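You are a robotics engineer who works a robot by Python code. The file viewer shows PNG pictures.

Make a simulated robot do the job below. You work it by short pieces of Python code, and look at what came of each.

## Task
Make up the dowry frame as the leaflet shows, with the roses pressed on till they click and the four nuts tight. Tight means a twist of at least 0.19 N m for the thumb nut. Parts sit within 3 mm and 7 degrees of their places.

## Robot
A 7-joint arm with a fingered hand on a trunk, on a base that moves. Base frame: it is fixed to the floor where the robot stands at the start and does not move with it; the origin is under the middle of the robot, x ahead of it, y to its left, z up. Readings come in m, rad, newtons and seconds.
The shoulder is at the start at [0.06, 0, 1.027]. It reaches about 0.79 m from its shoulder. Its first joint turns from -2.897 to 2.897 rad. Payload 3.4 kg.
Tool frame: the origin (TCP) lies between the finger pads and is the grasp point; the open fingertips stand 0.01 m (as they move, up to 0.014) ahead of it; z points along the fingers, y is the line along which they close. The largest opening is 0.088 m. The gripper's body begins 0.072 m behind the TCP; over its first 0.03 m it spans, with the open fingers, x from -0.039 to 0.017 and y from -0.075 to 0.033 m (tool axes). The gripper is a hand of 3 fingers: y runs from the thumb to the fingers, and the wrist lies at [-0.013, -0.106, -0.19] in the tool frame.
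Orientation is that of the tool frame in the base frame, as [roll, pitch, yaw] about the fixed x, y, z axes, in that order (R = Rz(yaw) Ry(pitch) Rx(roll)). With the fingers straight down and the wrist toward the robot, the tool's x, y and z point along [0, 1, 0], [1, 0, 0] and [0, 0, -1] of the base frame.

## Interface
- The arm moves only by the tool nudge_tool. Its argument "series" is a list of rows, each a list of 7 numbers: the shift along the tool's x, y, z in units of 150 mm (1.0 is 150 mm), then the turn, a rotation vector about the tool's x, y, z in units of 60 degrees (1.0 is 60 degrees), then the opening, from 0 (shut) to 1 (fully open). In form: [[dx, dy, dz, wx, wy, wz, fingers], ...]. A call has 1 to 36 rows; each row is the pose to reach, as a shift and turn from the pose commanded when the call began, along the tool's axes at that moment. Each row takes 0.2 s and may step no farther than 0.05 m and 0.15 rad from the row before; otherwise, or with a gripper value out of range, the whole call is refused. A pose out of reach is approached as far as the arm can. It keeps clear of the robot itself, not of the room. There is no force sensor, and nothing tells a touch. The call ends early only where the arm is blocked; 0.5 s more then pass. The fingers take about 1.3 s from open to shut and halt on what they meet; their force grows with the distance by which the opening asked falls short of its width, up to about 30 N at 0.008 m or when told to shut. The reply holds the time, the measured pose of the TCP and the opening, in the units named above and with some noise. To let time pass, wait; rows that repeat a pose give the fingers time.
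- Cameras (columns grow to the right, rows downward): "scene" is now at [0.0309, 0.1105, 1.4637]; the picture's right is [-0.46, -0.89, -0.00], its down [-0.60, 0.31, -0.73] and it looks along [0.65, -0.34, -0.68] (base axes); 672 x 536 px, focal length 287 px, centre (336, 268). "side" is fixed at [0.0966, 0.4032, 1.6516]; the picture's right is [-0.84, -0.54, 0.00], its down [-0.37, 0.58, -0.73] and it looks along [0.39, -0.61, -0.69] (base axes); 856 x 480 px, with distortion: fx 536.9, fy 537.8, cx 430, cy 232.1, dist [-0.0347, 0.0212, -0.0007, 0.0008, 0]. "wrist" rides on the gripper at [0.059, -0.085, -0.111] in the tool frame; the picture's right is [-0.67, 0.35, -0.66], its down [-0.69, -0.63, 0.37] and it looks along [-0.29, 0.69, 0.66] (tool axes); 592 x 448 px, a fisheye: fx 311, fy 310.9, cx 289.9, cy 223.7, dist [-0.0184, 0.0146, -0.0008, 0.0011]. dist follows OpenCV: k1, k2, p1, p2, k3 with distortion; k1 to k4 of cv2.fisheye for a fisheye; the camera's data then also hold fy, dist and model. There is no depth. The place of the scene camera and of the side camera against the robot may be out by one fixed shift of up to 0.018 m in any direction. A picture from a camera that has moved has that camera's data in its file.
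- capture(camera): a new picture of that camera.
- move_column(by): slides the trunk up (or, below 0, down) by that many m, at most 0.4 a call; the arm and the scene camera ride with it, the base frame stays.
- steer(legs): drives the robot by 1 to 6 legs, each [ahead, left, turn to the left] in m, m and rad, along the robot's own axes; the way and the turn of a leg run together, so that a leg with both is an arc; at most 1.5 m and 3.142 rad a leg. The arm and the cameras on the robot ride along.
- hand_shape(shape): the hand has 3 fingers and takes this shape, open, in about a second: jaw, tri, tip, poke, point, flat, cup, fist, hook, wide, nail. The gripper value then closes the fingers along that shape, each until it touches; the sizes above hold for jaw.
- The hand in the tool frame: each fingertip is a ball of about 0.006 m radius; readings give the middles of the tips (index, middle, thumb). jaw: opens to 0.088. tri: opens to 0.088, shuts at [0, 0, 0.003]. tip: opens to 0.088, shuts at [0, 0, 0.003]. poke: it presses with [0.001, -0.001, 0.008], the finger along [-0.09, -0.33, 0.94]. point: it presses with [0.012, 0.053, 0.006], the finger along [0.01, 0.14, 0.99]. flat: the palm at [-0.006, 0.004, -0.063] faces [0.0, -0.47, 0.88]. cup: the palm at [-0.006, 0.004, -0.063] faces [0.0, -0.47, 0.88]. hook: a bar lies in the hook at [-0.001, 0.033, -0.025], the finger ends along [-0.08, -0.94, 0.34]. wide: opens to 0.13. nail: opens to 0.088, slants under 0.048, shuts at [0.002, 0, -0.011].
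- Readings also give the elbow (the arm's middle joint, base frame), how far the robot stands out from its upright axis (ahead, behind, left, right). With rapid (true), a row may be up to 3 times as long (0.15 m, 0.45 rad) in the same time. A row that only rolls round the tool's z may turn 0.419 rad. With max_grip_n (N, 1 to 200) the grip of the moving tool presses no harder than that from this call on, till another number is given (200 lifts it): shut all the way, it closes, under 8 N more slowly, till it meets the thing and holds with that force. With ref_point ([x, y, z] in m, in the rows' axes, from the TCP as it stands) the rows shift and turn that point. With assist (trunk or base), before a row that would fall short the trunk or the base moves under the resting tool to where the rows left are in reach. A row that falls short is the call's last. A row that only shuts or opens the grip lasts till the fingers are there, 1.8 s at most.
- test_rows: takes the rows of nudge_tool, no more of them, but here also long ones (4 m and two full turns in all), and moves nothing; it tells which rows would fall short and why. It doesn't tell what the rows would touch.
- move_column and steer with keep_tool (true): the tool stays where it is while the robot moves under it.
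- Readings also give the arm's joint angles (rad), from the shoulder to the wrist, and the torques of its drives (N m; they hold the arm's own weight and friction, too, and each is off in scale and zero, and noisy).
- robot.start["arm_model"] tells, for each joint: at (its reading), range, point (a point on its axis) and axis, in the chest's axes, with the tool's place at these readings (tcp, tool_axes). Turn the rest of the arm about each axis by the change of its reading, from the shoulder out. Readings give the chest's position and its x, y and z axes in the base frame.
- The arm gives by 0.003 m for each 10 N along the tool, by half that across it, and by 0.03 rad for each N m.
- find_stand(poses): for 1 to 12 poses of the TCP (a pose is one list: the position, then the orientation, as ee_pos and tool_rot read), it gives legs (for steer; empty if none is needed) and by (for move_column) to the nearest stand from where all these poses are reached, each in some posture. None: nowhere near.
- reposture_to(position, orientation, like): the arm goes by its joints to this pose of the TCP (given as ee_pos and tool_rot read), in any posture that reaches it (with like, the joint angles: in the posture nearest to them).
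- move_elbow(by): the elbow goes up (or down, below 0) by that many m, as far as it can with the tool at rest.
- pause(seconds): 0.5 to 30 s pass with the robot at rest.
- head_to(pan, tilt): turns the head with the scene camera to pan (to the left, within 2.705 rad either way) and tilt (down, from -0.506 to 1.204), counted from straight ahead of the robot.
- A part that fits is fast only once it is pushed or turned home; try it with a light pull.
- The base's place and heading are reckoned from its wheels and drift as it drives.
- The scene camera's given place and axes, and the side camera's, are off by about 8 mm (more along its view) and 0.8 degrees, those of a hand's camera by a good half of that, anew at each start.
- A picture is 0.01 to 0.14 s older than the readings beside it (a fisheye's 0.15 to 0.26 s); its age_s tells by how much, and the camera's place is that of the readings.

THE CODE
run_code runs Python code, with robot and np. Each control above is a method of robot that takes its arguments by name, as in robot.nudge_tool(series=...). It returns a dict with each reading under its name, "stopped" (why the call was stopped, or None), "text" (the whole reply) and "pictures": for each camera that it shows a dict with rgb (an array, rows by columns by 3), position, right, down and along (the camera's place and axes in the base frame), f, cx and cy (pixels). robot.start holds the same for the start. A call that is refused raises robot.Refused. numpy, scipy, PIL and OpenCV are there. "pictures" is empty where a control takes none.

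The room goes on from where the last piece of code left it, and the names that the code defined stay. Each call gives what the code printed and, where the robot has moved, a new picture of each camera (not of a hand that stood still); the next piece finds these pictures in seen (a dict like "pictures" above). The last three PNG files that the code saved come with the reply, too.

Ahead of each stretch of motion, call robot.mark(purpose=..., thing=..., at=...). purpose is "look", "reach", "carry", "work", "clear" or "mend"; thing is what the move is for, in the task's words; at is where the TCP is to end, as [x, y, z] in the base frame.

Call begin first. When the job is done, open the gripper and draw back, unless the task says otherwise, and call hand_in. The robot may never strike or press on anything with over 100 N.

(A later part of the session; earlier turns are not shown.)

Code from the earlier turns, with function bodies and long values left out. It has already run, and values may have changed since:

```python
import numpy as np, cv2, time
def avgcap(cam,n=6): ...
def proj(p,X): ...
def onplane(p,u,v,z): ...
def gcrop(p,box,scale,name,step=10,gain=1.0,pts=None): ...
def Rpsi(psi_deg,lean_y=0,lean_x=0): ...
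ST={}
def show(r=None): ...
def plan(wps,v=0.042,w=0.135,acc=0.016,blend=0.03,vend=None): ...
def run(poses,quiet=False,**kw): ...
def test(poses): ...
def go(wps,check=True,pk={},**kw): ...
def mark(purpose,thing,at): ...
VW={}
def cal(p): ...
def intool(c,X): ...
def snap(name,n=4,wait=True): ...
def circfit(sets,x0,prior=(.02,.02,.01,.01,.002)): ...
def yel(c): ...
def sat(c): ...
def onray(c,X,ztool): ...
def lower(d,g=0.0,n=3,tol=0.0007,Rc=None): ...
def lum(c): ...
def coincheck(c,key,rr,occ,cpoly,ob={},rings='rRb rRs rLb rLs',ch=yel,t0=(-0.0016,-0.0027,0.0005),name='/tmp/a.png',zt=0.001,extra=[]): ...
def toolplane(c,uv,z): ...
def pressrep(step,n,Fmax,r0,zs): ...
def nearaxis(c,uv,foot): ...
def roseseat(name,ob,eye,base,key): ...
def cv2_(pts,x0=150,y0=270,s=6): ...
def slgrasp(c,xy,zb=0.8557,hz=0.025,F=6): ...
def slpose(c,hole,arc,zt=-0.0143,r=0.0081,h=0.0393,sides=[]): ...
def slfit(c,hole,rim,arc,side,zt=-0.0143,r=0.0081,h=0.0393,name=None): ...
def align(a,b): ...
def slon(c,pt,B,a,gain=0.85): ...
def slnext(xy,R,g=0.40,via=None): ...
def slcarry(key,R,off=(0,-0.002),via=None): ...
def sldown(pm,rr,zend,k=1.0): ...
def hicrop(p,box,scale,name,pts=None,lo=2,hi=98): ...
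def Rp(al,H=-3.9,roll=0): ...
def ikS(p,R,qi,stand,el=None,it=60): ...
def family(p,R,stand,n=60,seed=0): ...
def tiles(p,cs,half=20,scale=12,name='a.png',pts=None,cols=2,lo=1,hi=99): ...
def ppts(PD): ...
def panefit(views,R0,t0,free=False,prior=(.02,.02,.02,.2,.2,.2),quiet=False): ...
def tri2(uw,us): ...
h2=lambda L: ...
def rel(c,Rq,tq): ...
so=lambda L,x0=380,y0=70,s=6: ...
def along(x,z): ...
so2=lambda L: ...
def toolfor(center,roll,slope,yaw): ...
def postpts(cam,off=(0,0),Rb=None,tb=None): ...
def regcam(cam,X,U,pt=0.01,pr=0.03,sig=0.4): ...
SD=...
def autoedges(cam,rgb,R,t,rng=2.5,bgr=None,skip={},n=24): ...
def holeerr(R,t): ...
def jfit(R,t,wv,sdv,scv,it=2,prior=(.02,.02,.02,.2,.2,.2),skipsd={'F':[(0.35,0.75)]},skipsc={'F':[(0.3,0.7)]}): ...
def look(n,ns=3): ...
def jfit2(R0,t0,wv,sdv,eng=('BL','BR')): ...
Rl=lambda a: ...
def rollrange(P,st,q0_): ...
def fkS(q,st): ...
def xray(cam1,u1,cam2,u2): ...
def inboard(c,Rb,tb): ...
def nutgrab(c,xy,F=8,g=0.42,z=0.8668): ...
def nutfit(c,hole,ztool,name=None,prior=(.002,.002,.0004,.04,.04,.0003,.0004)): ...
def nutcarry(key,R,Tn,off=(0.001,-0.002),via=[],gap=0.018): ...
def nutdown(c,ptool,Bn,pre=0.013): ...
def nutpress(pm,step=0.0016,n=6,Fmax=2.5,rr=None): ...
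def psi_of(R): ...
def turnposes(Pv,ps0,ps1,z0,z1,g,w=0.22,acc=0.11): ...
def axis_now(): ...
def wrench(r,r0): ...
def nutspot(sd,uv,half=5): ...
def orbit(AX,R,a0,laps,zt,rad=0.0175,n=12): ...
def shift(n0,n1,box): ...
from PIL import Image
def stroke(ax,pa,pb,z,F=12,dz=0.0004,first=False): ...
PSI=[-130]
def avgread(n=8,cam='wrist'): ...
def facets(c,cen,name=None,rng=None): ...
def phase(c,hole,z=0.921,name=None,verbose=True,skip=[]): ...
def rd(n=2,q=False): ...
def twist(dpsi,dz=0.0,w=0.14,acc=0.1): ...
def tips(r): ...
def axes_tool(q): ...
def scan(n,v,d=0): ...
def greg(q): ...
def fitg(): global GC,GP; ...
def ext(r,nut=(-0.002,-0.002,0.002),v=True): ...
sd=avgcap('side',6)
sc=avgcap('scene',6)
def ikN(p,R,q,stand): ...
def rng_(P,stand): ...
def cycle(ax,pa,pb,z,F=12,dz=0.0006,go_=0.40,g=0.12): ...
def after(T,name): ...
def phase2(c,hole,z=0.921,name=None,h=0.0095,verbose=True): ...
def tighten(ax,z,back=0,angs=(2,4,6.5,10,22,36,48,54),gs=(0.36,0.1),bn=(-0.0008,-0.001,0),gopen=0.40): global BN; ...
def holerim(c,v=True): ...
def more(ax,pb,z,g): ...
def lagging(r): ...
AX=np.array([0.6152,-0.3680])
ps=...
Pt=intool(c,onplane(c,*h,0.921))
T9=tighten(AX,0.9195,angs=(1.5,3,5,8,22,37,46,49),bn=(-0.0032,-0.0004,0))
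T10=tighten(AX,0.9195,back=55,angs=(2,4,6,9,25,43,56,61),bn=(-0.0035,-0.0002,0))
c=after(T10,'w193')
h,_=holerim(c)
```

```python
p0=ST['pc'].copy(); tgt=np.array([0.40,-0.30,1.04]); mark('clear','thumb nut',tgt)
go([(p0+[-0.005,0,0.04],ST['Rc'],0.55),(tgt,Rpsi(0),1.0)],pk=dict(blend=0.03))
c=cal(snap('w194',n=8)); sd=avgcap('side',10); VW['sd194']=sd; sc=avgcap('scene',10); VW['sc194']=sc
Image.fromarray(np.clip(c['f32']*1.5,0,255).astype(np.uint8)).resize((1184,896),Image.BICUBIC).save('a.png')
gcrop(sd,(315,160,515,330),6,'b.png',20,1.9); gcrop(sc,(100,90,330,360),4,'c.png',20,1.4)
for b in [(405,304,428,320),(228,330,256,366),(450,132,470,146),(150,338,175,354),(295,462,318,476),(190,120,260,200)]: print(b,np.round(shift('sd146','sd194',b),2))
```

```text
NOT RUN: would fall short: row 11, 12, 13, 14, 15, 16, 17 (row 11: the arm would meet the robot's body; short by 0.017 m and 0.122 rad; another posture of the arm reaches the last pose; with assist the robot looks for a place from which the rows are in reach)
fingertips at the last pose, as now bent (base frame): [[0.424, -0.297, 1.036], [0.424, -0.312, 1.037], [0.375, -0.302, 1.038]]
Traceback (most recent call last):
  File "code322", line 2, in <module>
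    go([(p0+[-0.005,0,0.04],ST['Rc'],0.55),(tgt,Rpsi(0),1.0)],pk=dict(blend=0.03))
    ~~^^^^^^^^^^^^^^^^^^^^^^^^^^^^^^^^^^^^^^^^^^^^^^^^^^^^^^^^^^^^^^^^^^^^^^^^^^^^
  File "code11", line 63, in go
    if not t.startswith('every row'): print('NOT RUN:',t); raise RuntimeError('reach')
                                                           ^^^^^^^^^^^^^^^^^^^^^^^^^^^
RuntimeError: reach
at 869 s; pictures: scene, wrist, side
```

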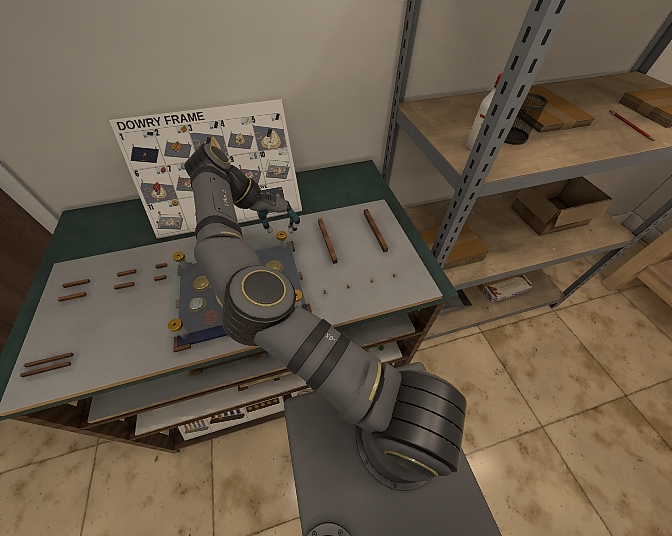

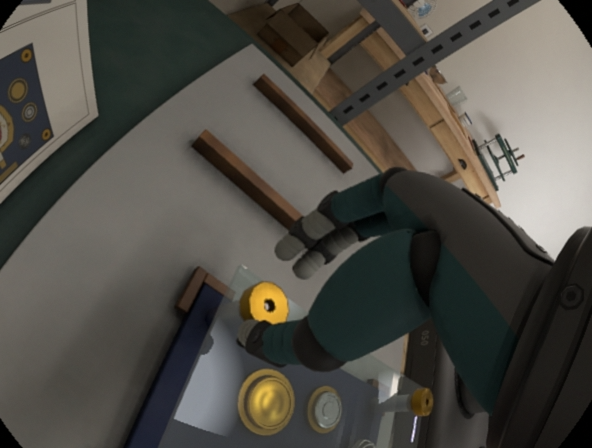

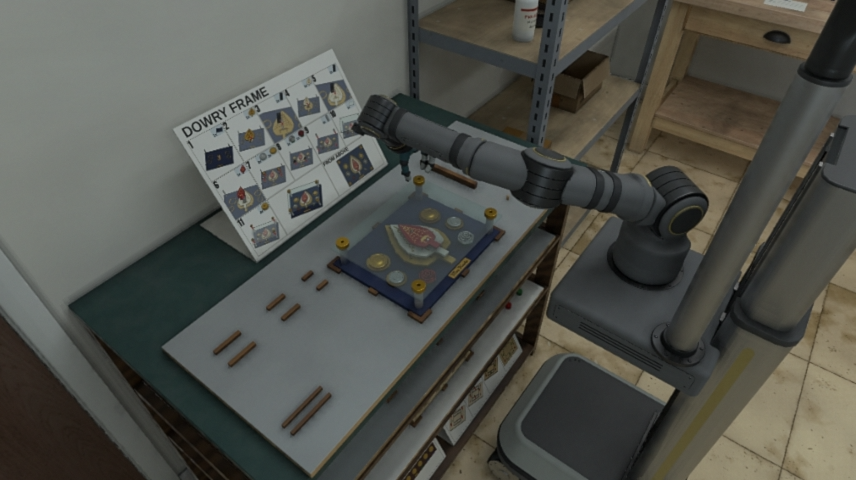

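```python
for tgt,ps_ in (((0.54,-0.34,1.04),60),((0.55,-0.33,1.04),40),((0.55,-0.30,1.04),0),((0.54,-0.36,1.05),-60)):
    ps=plan([(p0+[-0.005,0,0.04],ST['Rc'],0.55),(np.array(tgt),Rpsi(ps_),1.0)],blend=0.03); print(tgt,ps_); test(ps)
```

```text
(0.54, -0.34, 1.04) 60
24 rows: every row is in reach
fingertips at the last pose, as now bent (base frame): [[0.547, -0.319, 1.036], [0.56, -0.326, 1.037], [0.527, -0.363, 1.038]]
(0.55, -0.33, 1.04) 40
22 rows: every row is in reach
fingertips at the last pose, as now bent (base frame): [[0.565, -0.313, 1.036], [0.574, -0.324, 1.037], [0.53, -0.348, 1.038]]
(0.55, -0.3, 1.04) 0
17 rows: every row is in reach
fingertips at the last pose, as now bent (base frame): [[0.574, -0.297, 1.037], [0.574, -0.312, 1.037], [0.525, -0.302, 1.038]]
(0.54, -0.36, 1.05) -60
9 rows: every row is in reach
fingertips at the last pose, as now bent (base frame): [[0.556, -0.38, 1.046], [0.543, -0.388, 1.047], [0.527, -0.34, 1.048]]
at 869 s; pictures: scene, wrist, side
```

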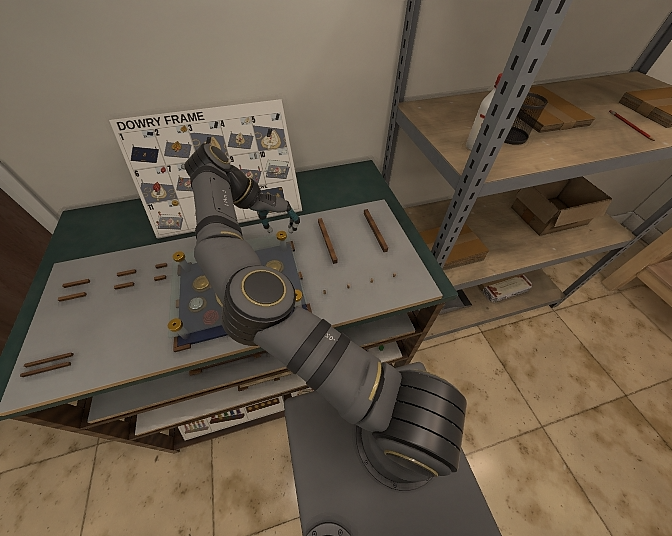

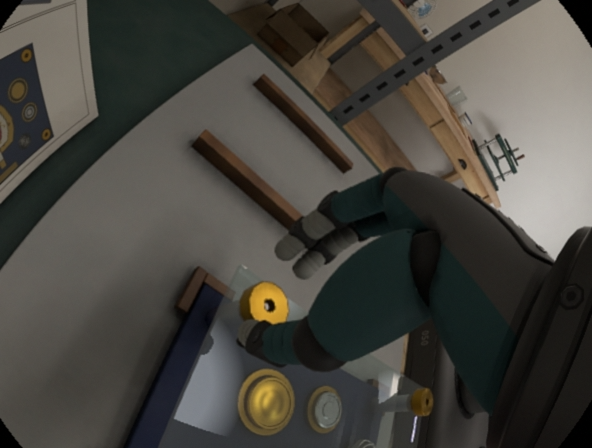

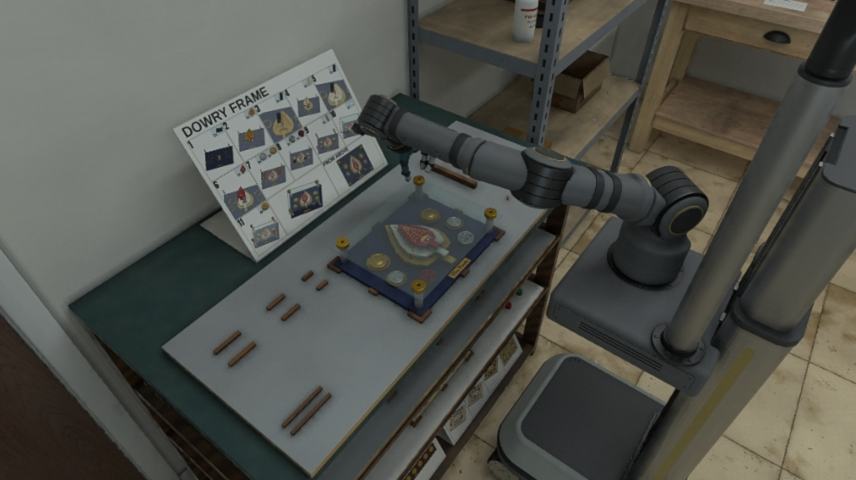

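```python
tgt=np.array([0.51,-0.27,1.04]); mark('clear','thumb nut',tgt)
go([(p0+[-0.005,0,0.04],ST['Rc'],0.55),(tgt,Rpsi(-65),1.0)],pk=dict(blend=0.03))
c=cal(snap('w194',n=8)); sd=avgcap('side',10); VW['sd194']=sd; sc=avgcap('scene',10); VW['sc194']=sc
# the frame from above, rectified at the height of the board
g1=np.arange(-0.13,0.13,0.0003); g2=np.arange(-0.17,0.17,0.0003); Y,X=np.meshgrid(g2,g1); Pp=np.stack([0.529-X,-0.239-Y,0*X+0.868],-1); uv=proj(c,Pp).astype(np.float32)
im=cv2.remap(c['f32'],uv[...,0],uv[...,1],cv2.INTER_CUBIC); Image.fromarray(np.clip(im*1.7,0,255).astype(np.uint8)).save('a.png')
gcrop(sd,(315,160,515,330),6,'b.png',20,1.9); gcrop(sd,(165,40,395,270),5,'c.png',20,1.6)
for b in [(405,304,428,320),(228,330,256,366),(150,338,175,354),(295,462,318,476),(190,120,260,200)]: print(b,np.round(shift('sd146','sd194',b),2))
```

```text
t 870.9 stop None p [0.5082, -0.2699, 1.0408] err mm [-1.8  0.1  0.8] deg [-0.03 -0.14 -0.13] gap 0.0813 tips [[0.0052, 0.0496, 0.0013], [-0.0088, 0.0503, 0.0034], [0.0002, -0.0496, 0.0005]]
   q [1.454, -0.93, 1.532, 1.435, 0.326, 1.471, 1.25] tau [-0.38, 8.53, -5.44, -2.53, -0.53, -0.25, -0.01] base [0.0633, -0.4489, -0.09] chest z 1.0191
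(405, 304, 428, 320) [0.99 0.32]
(228, 330, 256, 366) [ 0.8  -0.27]
(150, 338, 175, 354) [ 1.07 -0.62]
(295, 462, 318, 476) [0.25 0.1 ]
(190, 120, 260, 200) [-0.01  0.  ]
at 889 s; pictures: scene, wrist, side, a.png, b.png, c.png
```

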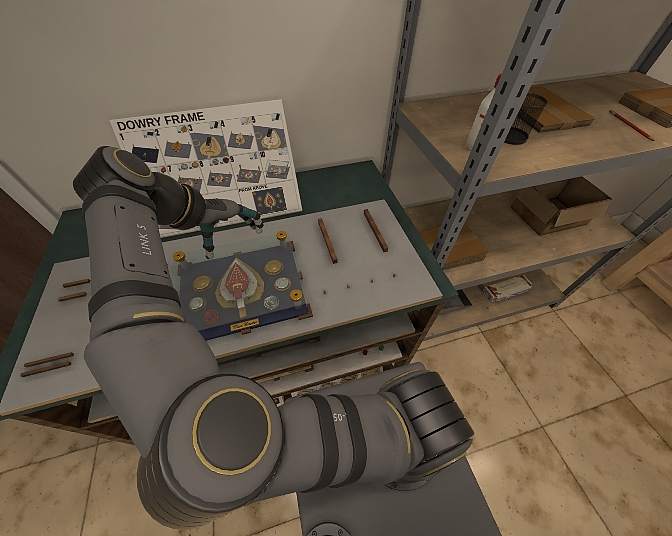

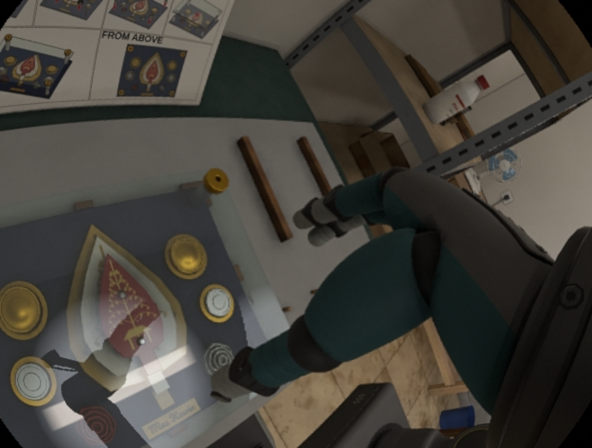

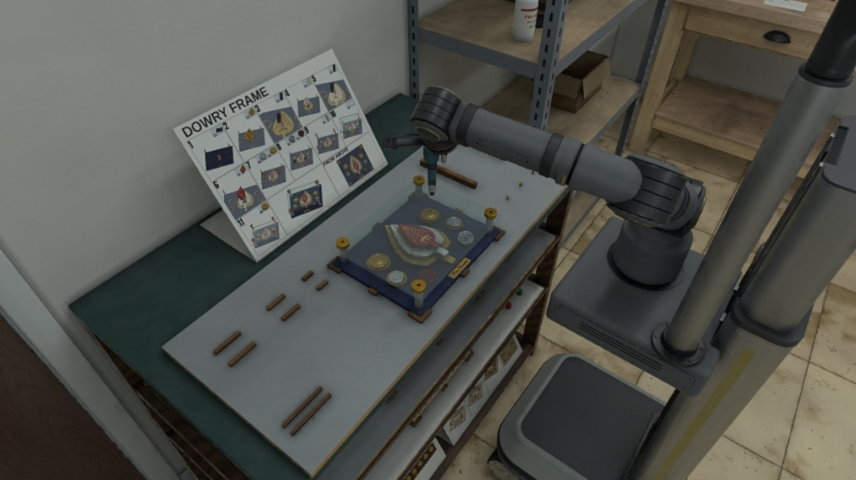

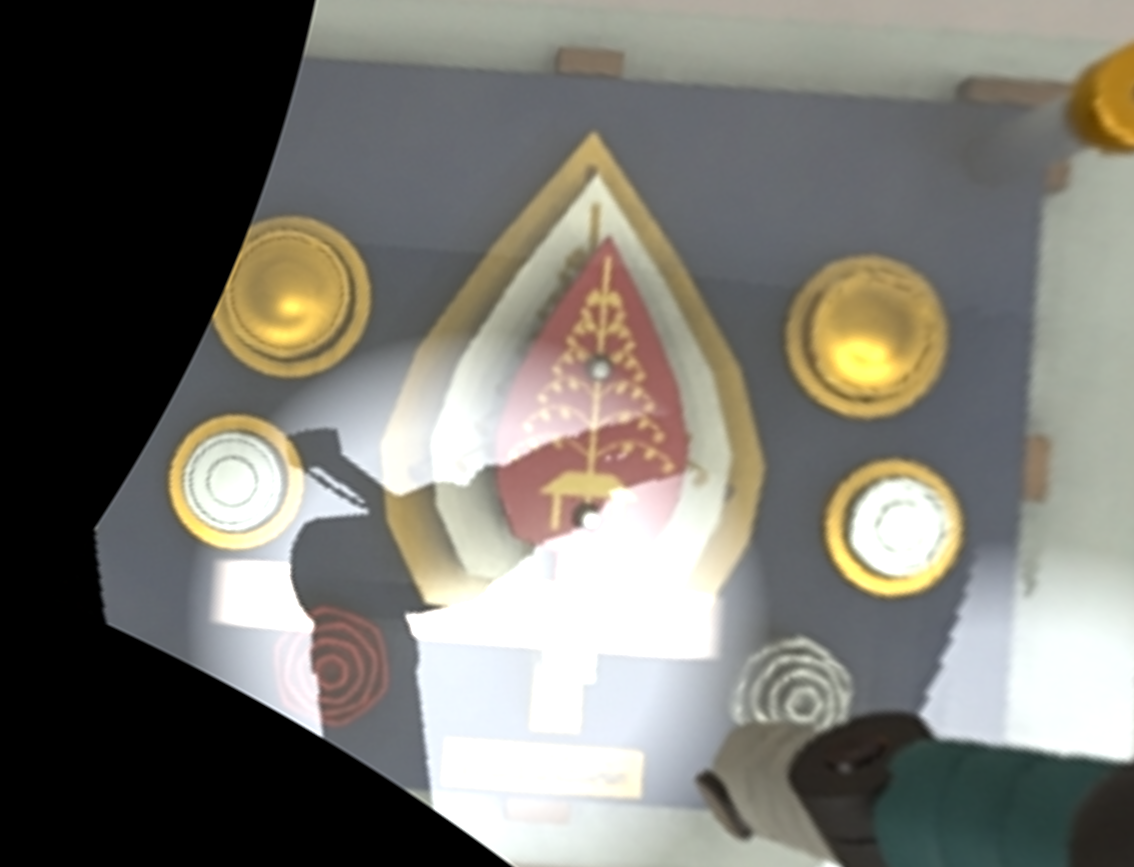

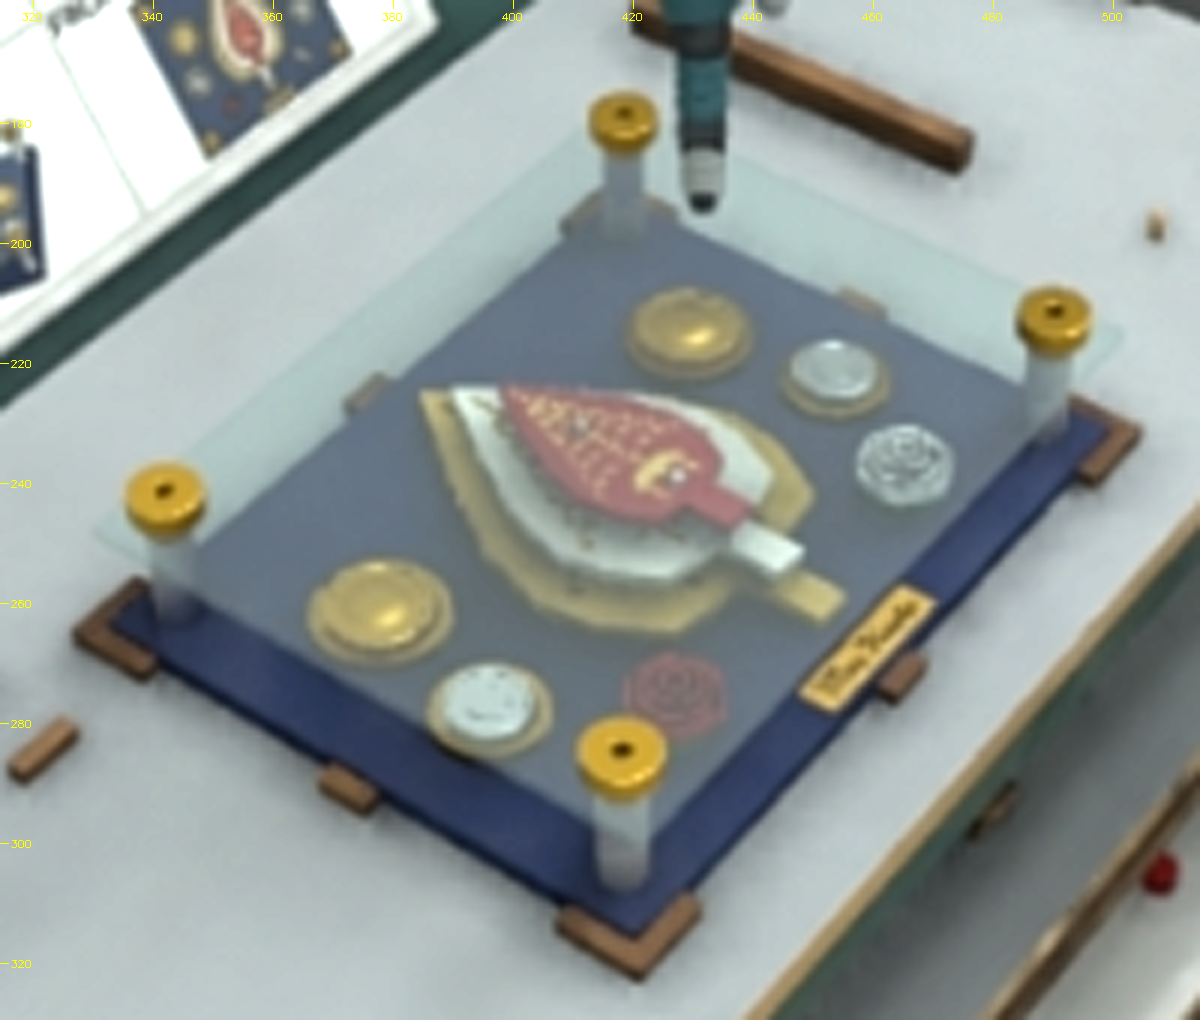

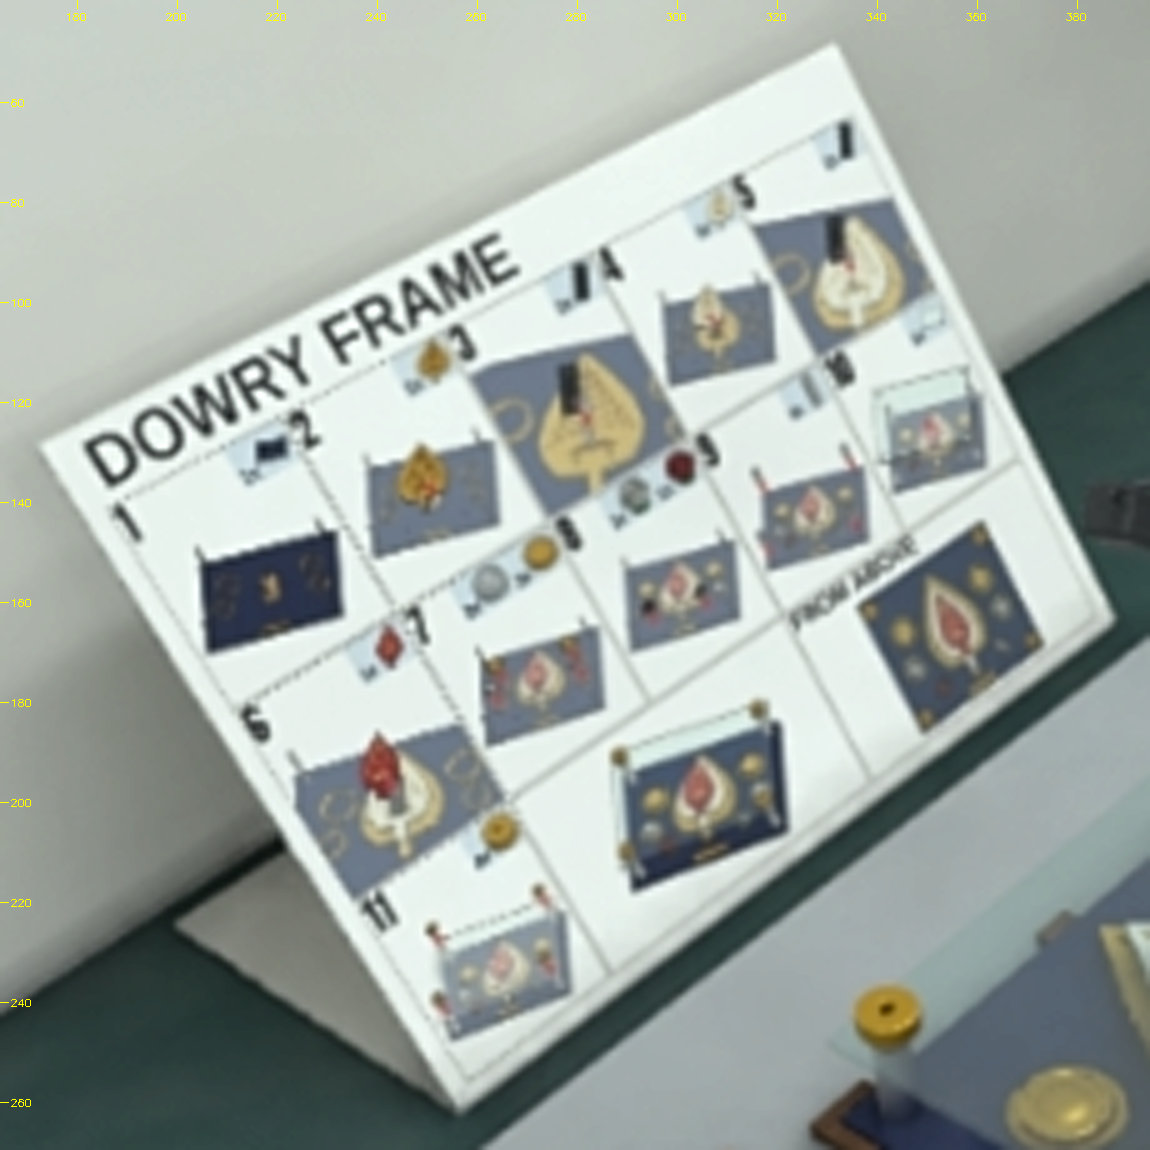

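```python
VW['sd195']=avgcap('side',8)
boxes=dict(plate=(446,258,472,279),coinLb=(366,252,390,270),coinLs=(386,269,406,286),coinRb=(418,206,440,223),coinRs=(444,215,463,229),roseL=(418,267,436,279),roseR=(456,229,474,244),leafTip=(384,221,412,240),stems=(432,241,456,263))
for k,b in boxes.items(): print(k,'since before the last three nuts',np.round(shift('sd146' if k in('coinLb',) else 'sd152','sd195',b),2),' now vs a moment ago',np.round(shift('sd194','sd195',b),2))
S=dict(SD); S['f32']=VW['sd195']['f32']
U=dict(FL=(418.2,284.3),BL=(341.9,241.2),FR=(490.2,211.3),BR=(418.5,178.4)); U={k:nutspot(S,v) for k,v in U.items()}
Pn={k:onplane(S,*v,0.921) for k,v in U.items()}; print({k:np.round(v,4) for k,v in Pn.items()})
print('spans mm',[round(np.linalg.norm(Pn[a]-Pn[b])*1e3,1) for a,b in (('FL','BL'),('FR','BR'),('FL','FR'),('BL','BR'),('FL','BR'),('BL','FR'))],'model 182.0 182.0 243.6 243.6 304.1 304.1')
for b in [(405,304,428,320),(228,330,256,366),(295,462,318,476)]: print('mat, px since the first nut',b,np.round(shift('sd130','sd195',b),2))
show()
```

```text
plate since before the last three nuts [1.51 0.84]  now vs a moment ago [-0.  0.]
coinLb since before the last three nuts [1.01 0.31]  now vs a moment ago [-0. -0.]
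coinLs since before the last three nuts [1.39 0.79]  now vs a moment ago [0. 0.]
coinRb since before the last three nuts [1.71 0.59]  now vs a moment ago [0.   0.01]
coinRs since before the last three nuts [-4.49 -3.22]  now vs a moment ago [-0.01  0.  ]
roseL since before the last three nuts [1.63 0.81]  now vs a moment ago [-0.   -0.01]
roseR since before the last three nuts [1.84 0.59]  now vs a moment ago [-0. -0.]
leafTip since before the last three nuts [1.5  0.39]  now vs a moment ago [0. 0.]
stems since before the last three nuts [1.21 1.09]  now vs a moment ago [ 0. -0.]
{'FL': array([ 0.4429, -0.1083,  0.921 ]), 'BL': array([ 0.6257, -0.1201,  0.921 ]), 'FR': array([ 0.4273, -0.351 ,  0.921 ]), 'BR': array([ 0.6099, -0.3628,  0.921 ])}
spans mm [np.float64(183.2), np.float64(183.0), np.float64(243.2), np.float64(243.2), np.float64(304.4), np.float64(304.5)] model 182.0 182.0 243.6 243.6 304.1 304.1
mat, px since the first nut (405, 304, 428, 320) [4.95 1.82]
mat, px since the first nut (228, 330, 256, 366) [4.46 2.54]
mat, px since the first nut (295, 462, 318, 476) [6.4 3.4]
t 871.8 stop None p [0.5082, -0.2697, 1.0408] err mm [-1.8  0.3  0.8] deg [-0.03 -0.14 -0.08] gap 0.0813 tips [[0.0052, 0.0496, 0.0013], [-0.0088, 0.0503, 0.0034], [0.0002, -0.0496, 0.0005]]
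   q [1.454, -0.93, 1.532, 1.435, 0.326, 1.471, 1.25] tau [-0.13, 8.15, -5.17, -2.76, -0.45, -0.2, 0.03] base [0.0633, -0.4489, -0.09] chest z 1.0191
at 895 s; pictures: none, as the robot has not moved
```

```python
for n in ('sd130','sd143','sd181'):
    print(n,{k:np.round(shift(n,'sd195',boxes[k]),2).tolist() for k in ('coinRs','coinRb','roseR')})
tiles(VW['sd195'],[(453,223),(429,215),(396,278),(378,261)],16,14,'a.png')
tiles(cal(VW['w176']),[(95,335)],55,8,'b.png',cols=1)
```

```text
sd130 {'coinRs': [-2.75, 4.58], 'coinRb': [-8.11, 1.81], 'roseR': [-0.49, 4.53]}
sd143 {'coinRs': [-5.94, 0.69], 'coinRb': [2.76, 0.95], 'roseR': [0.86, 2.08]}
sd181 {'coinRs': [1.23, 0.65], 'coinRb': [1.17, 0.39], 'roseR': [1.23, 0.56]}
at 895 s; pictures: a.png, b.png
```

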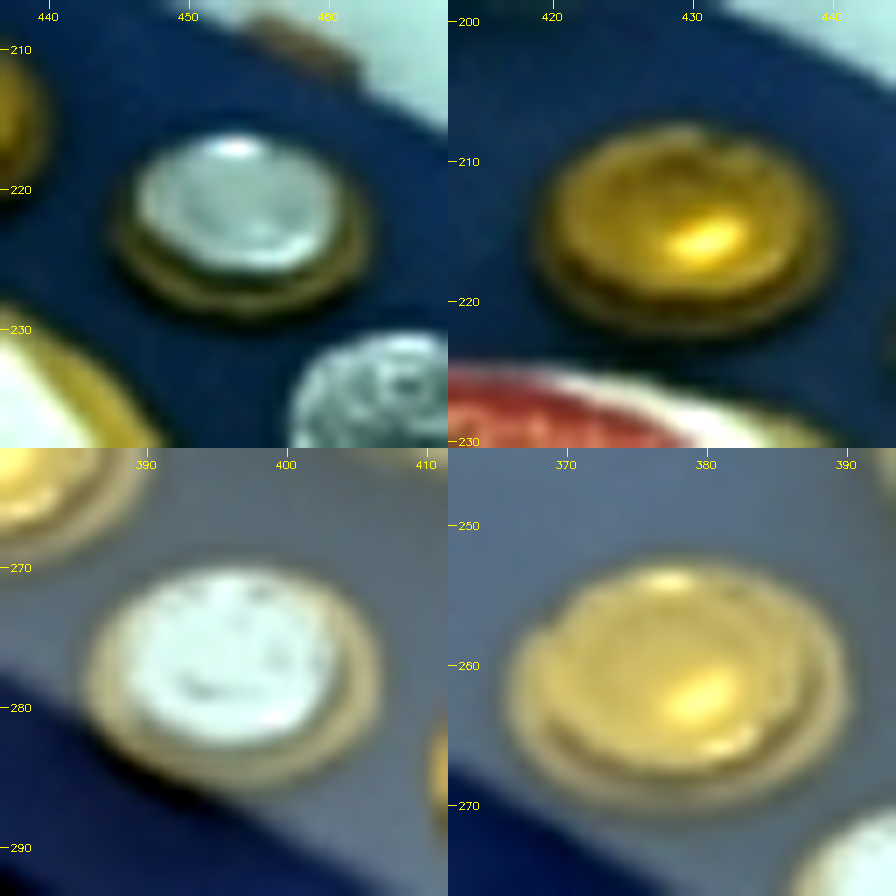

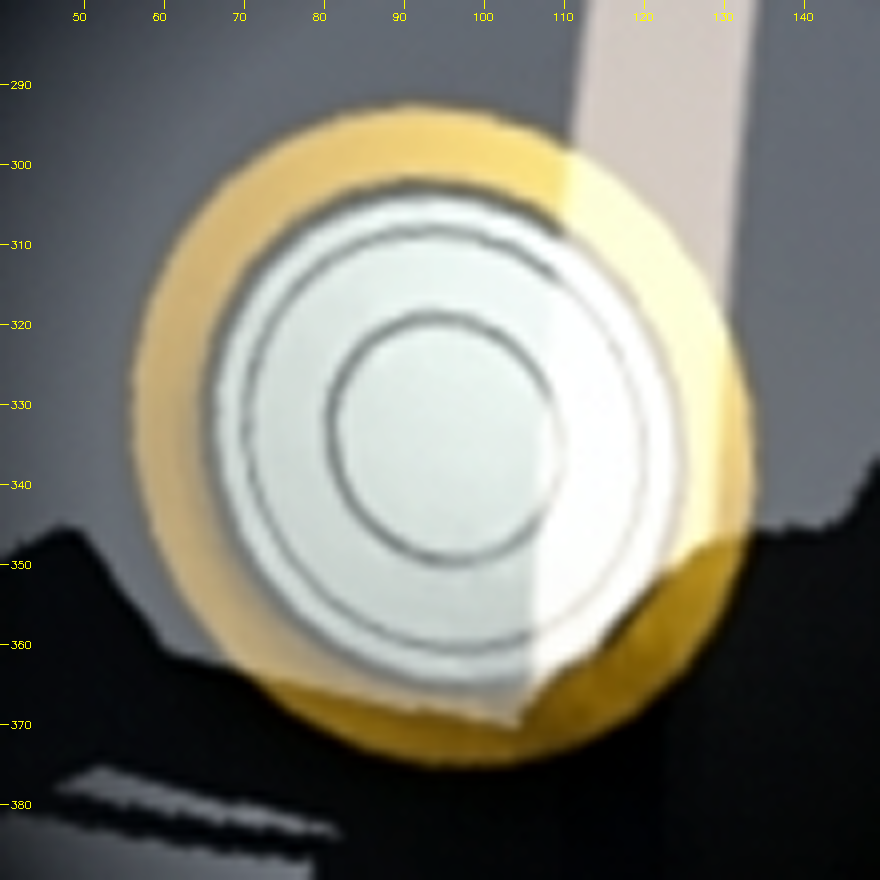

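Request:
hand_in()

```text
Handed in.
```

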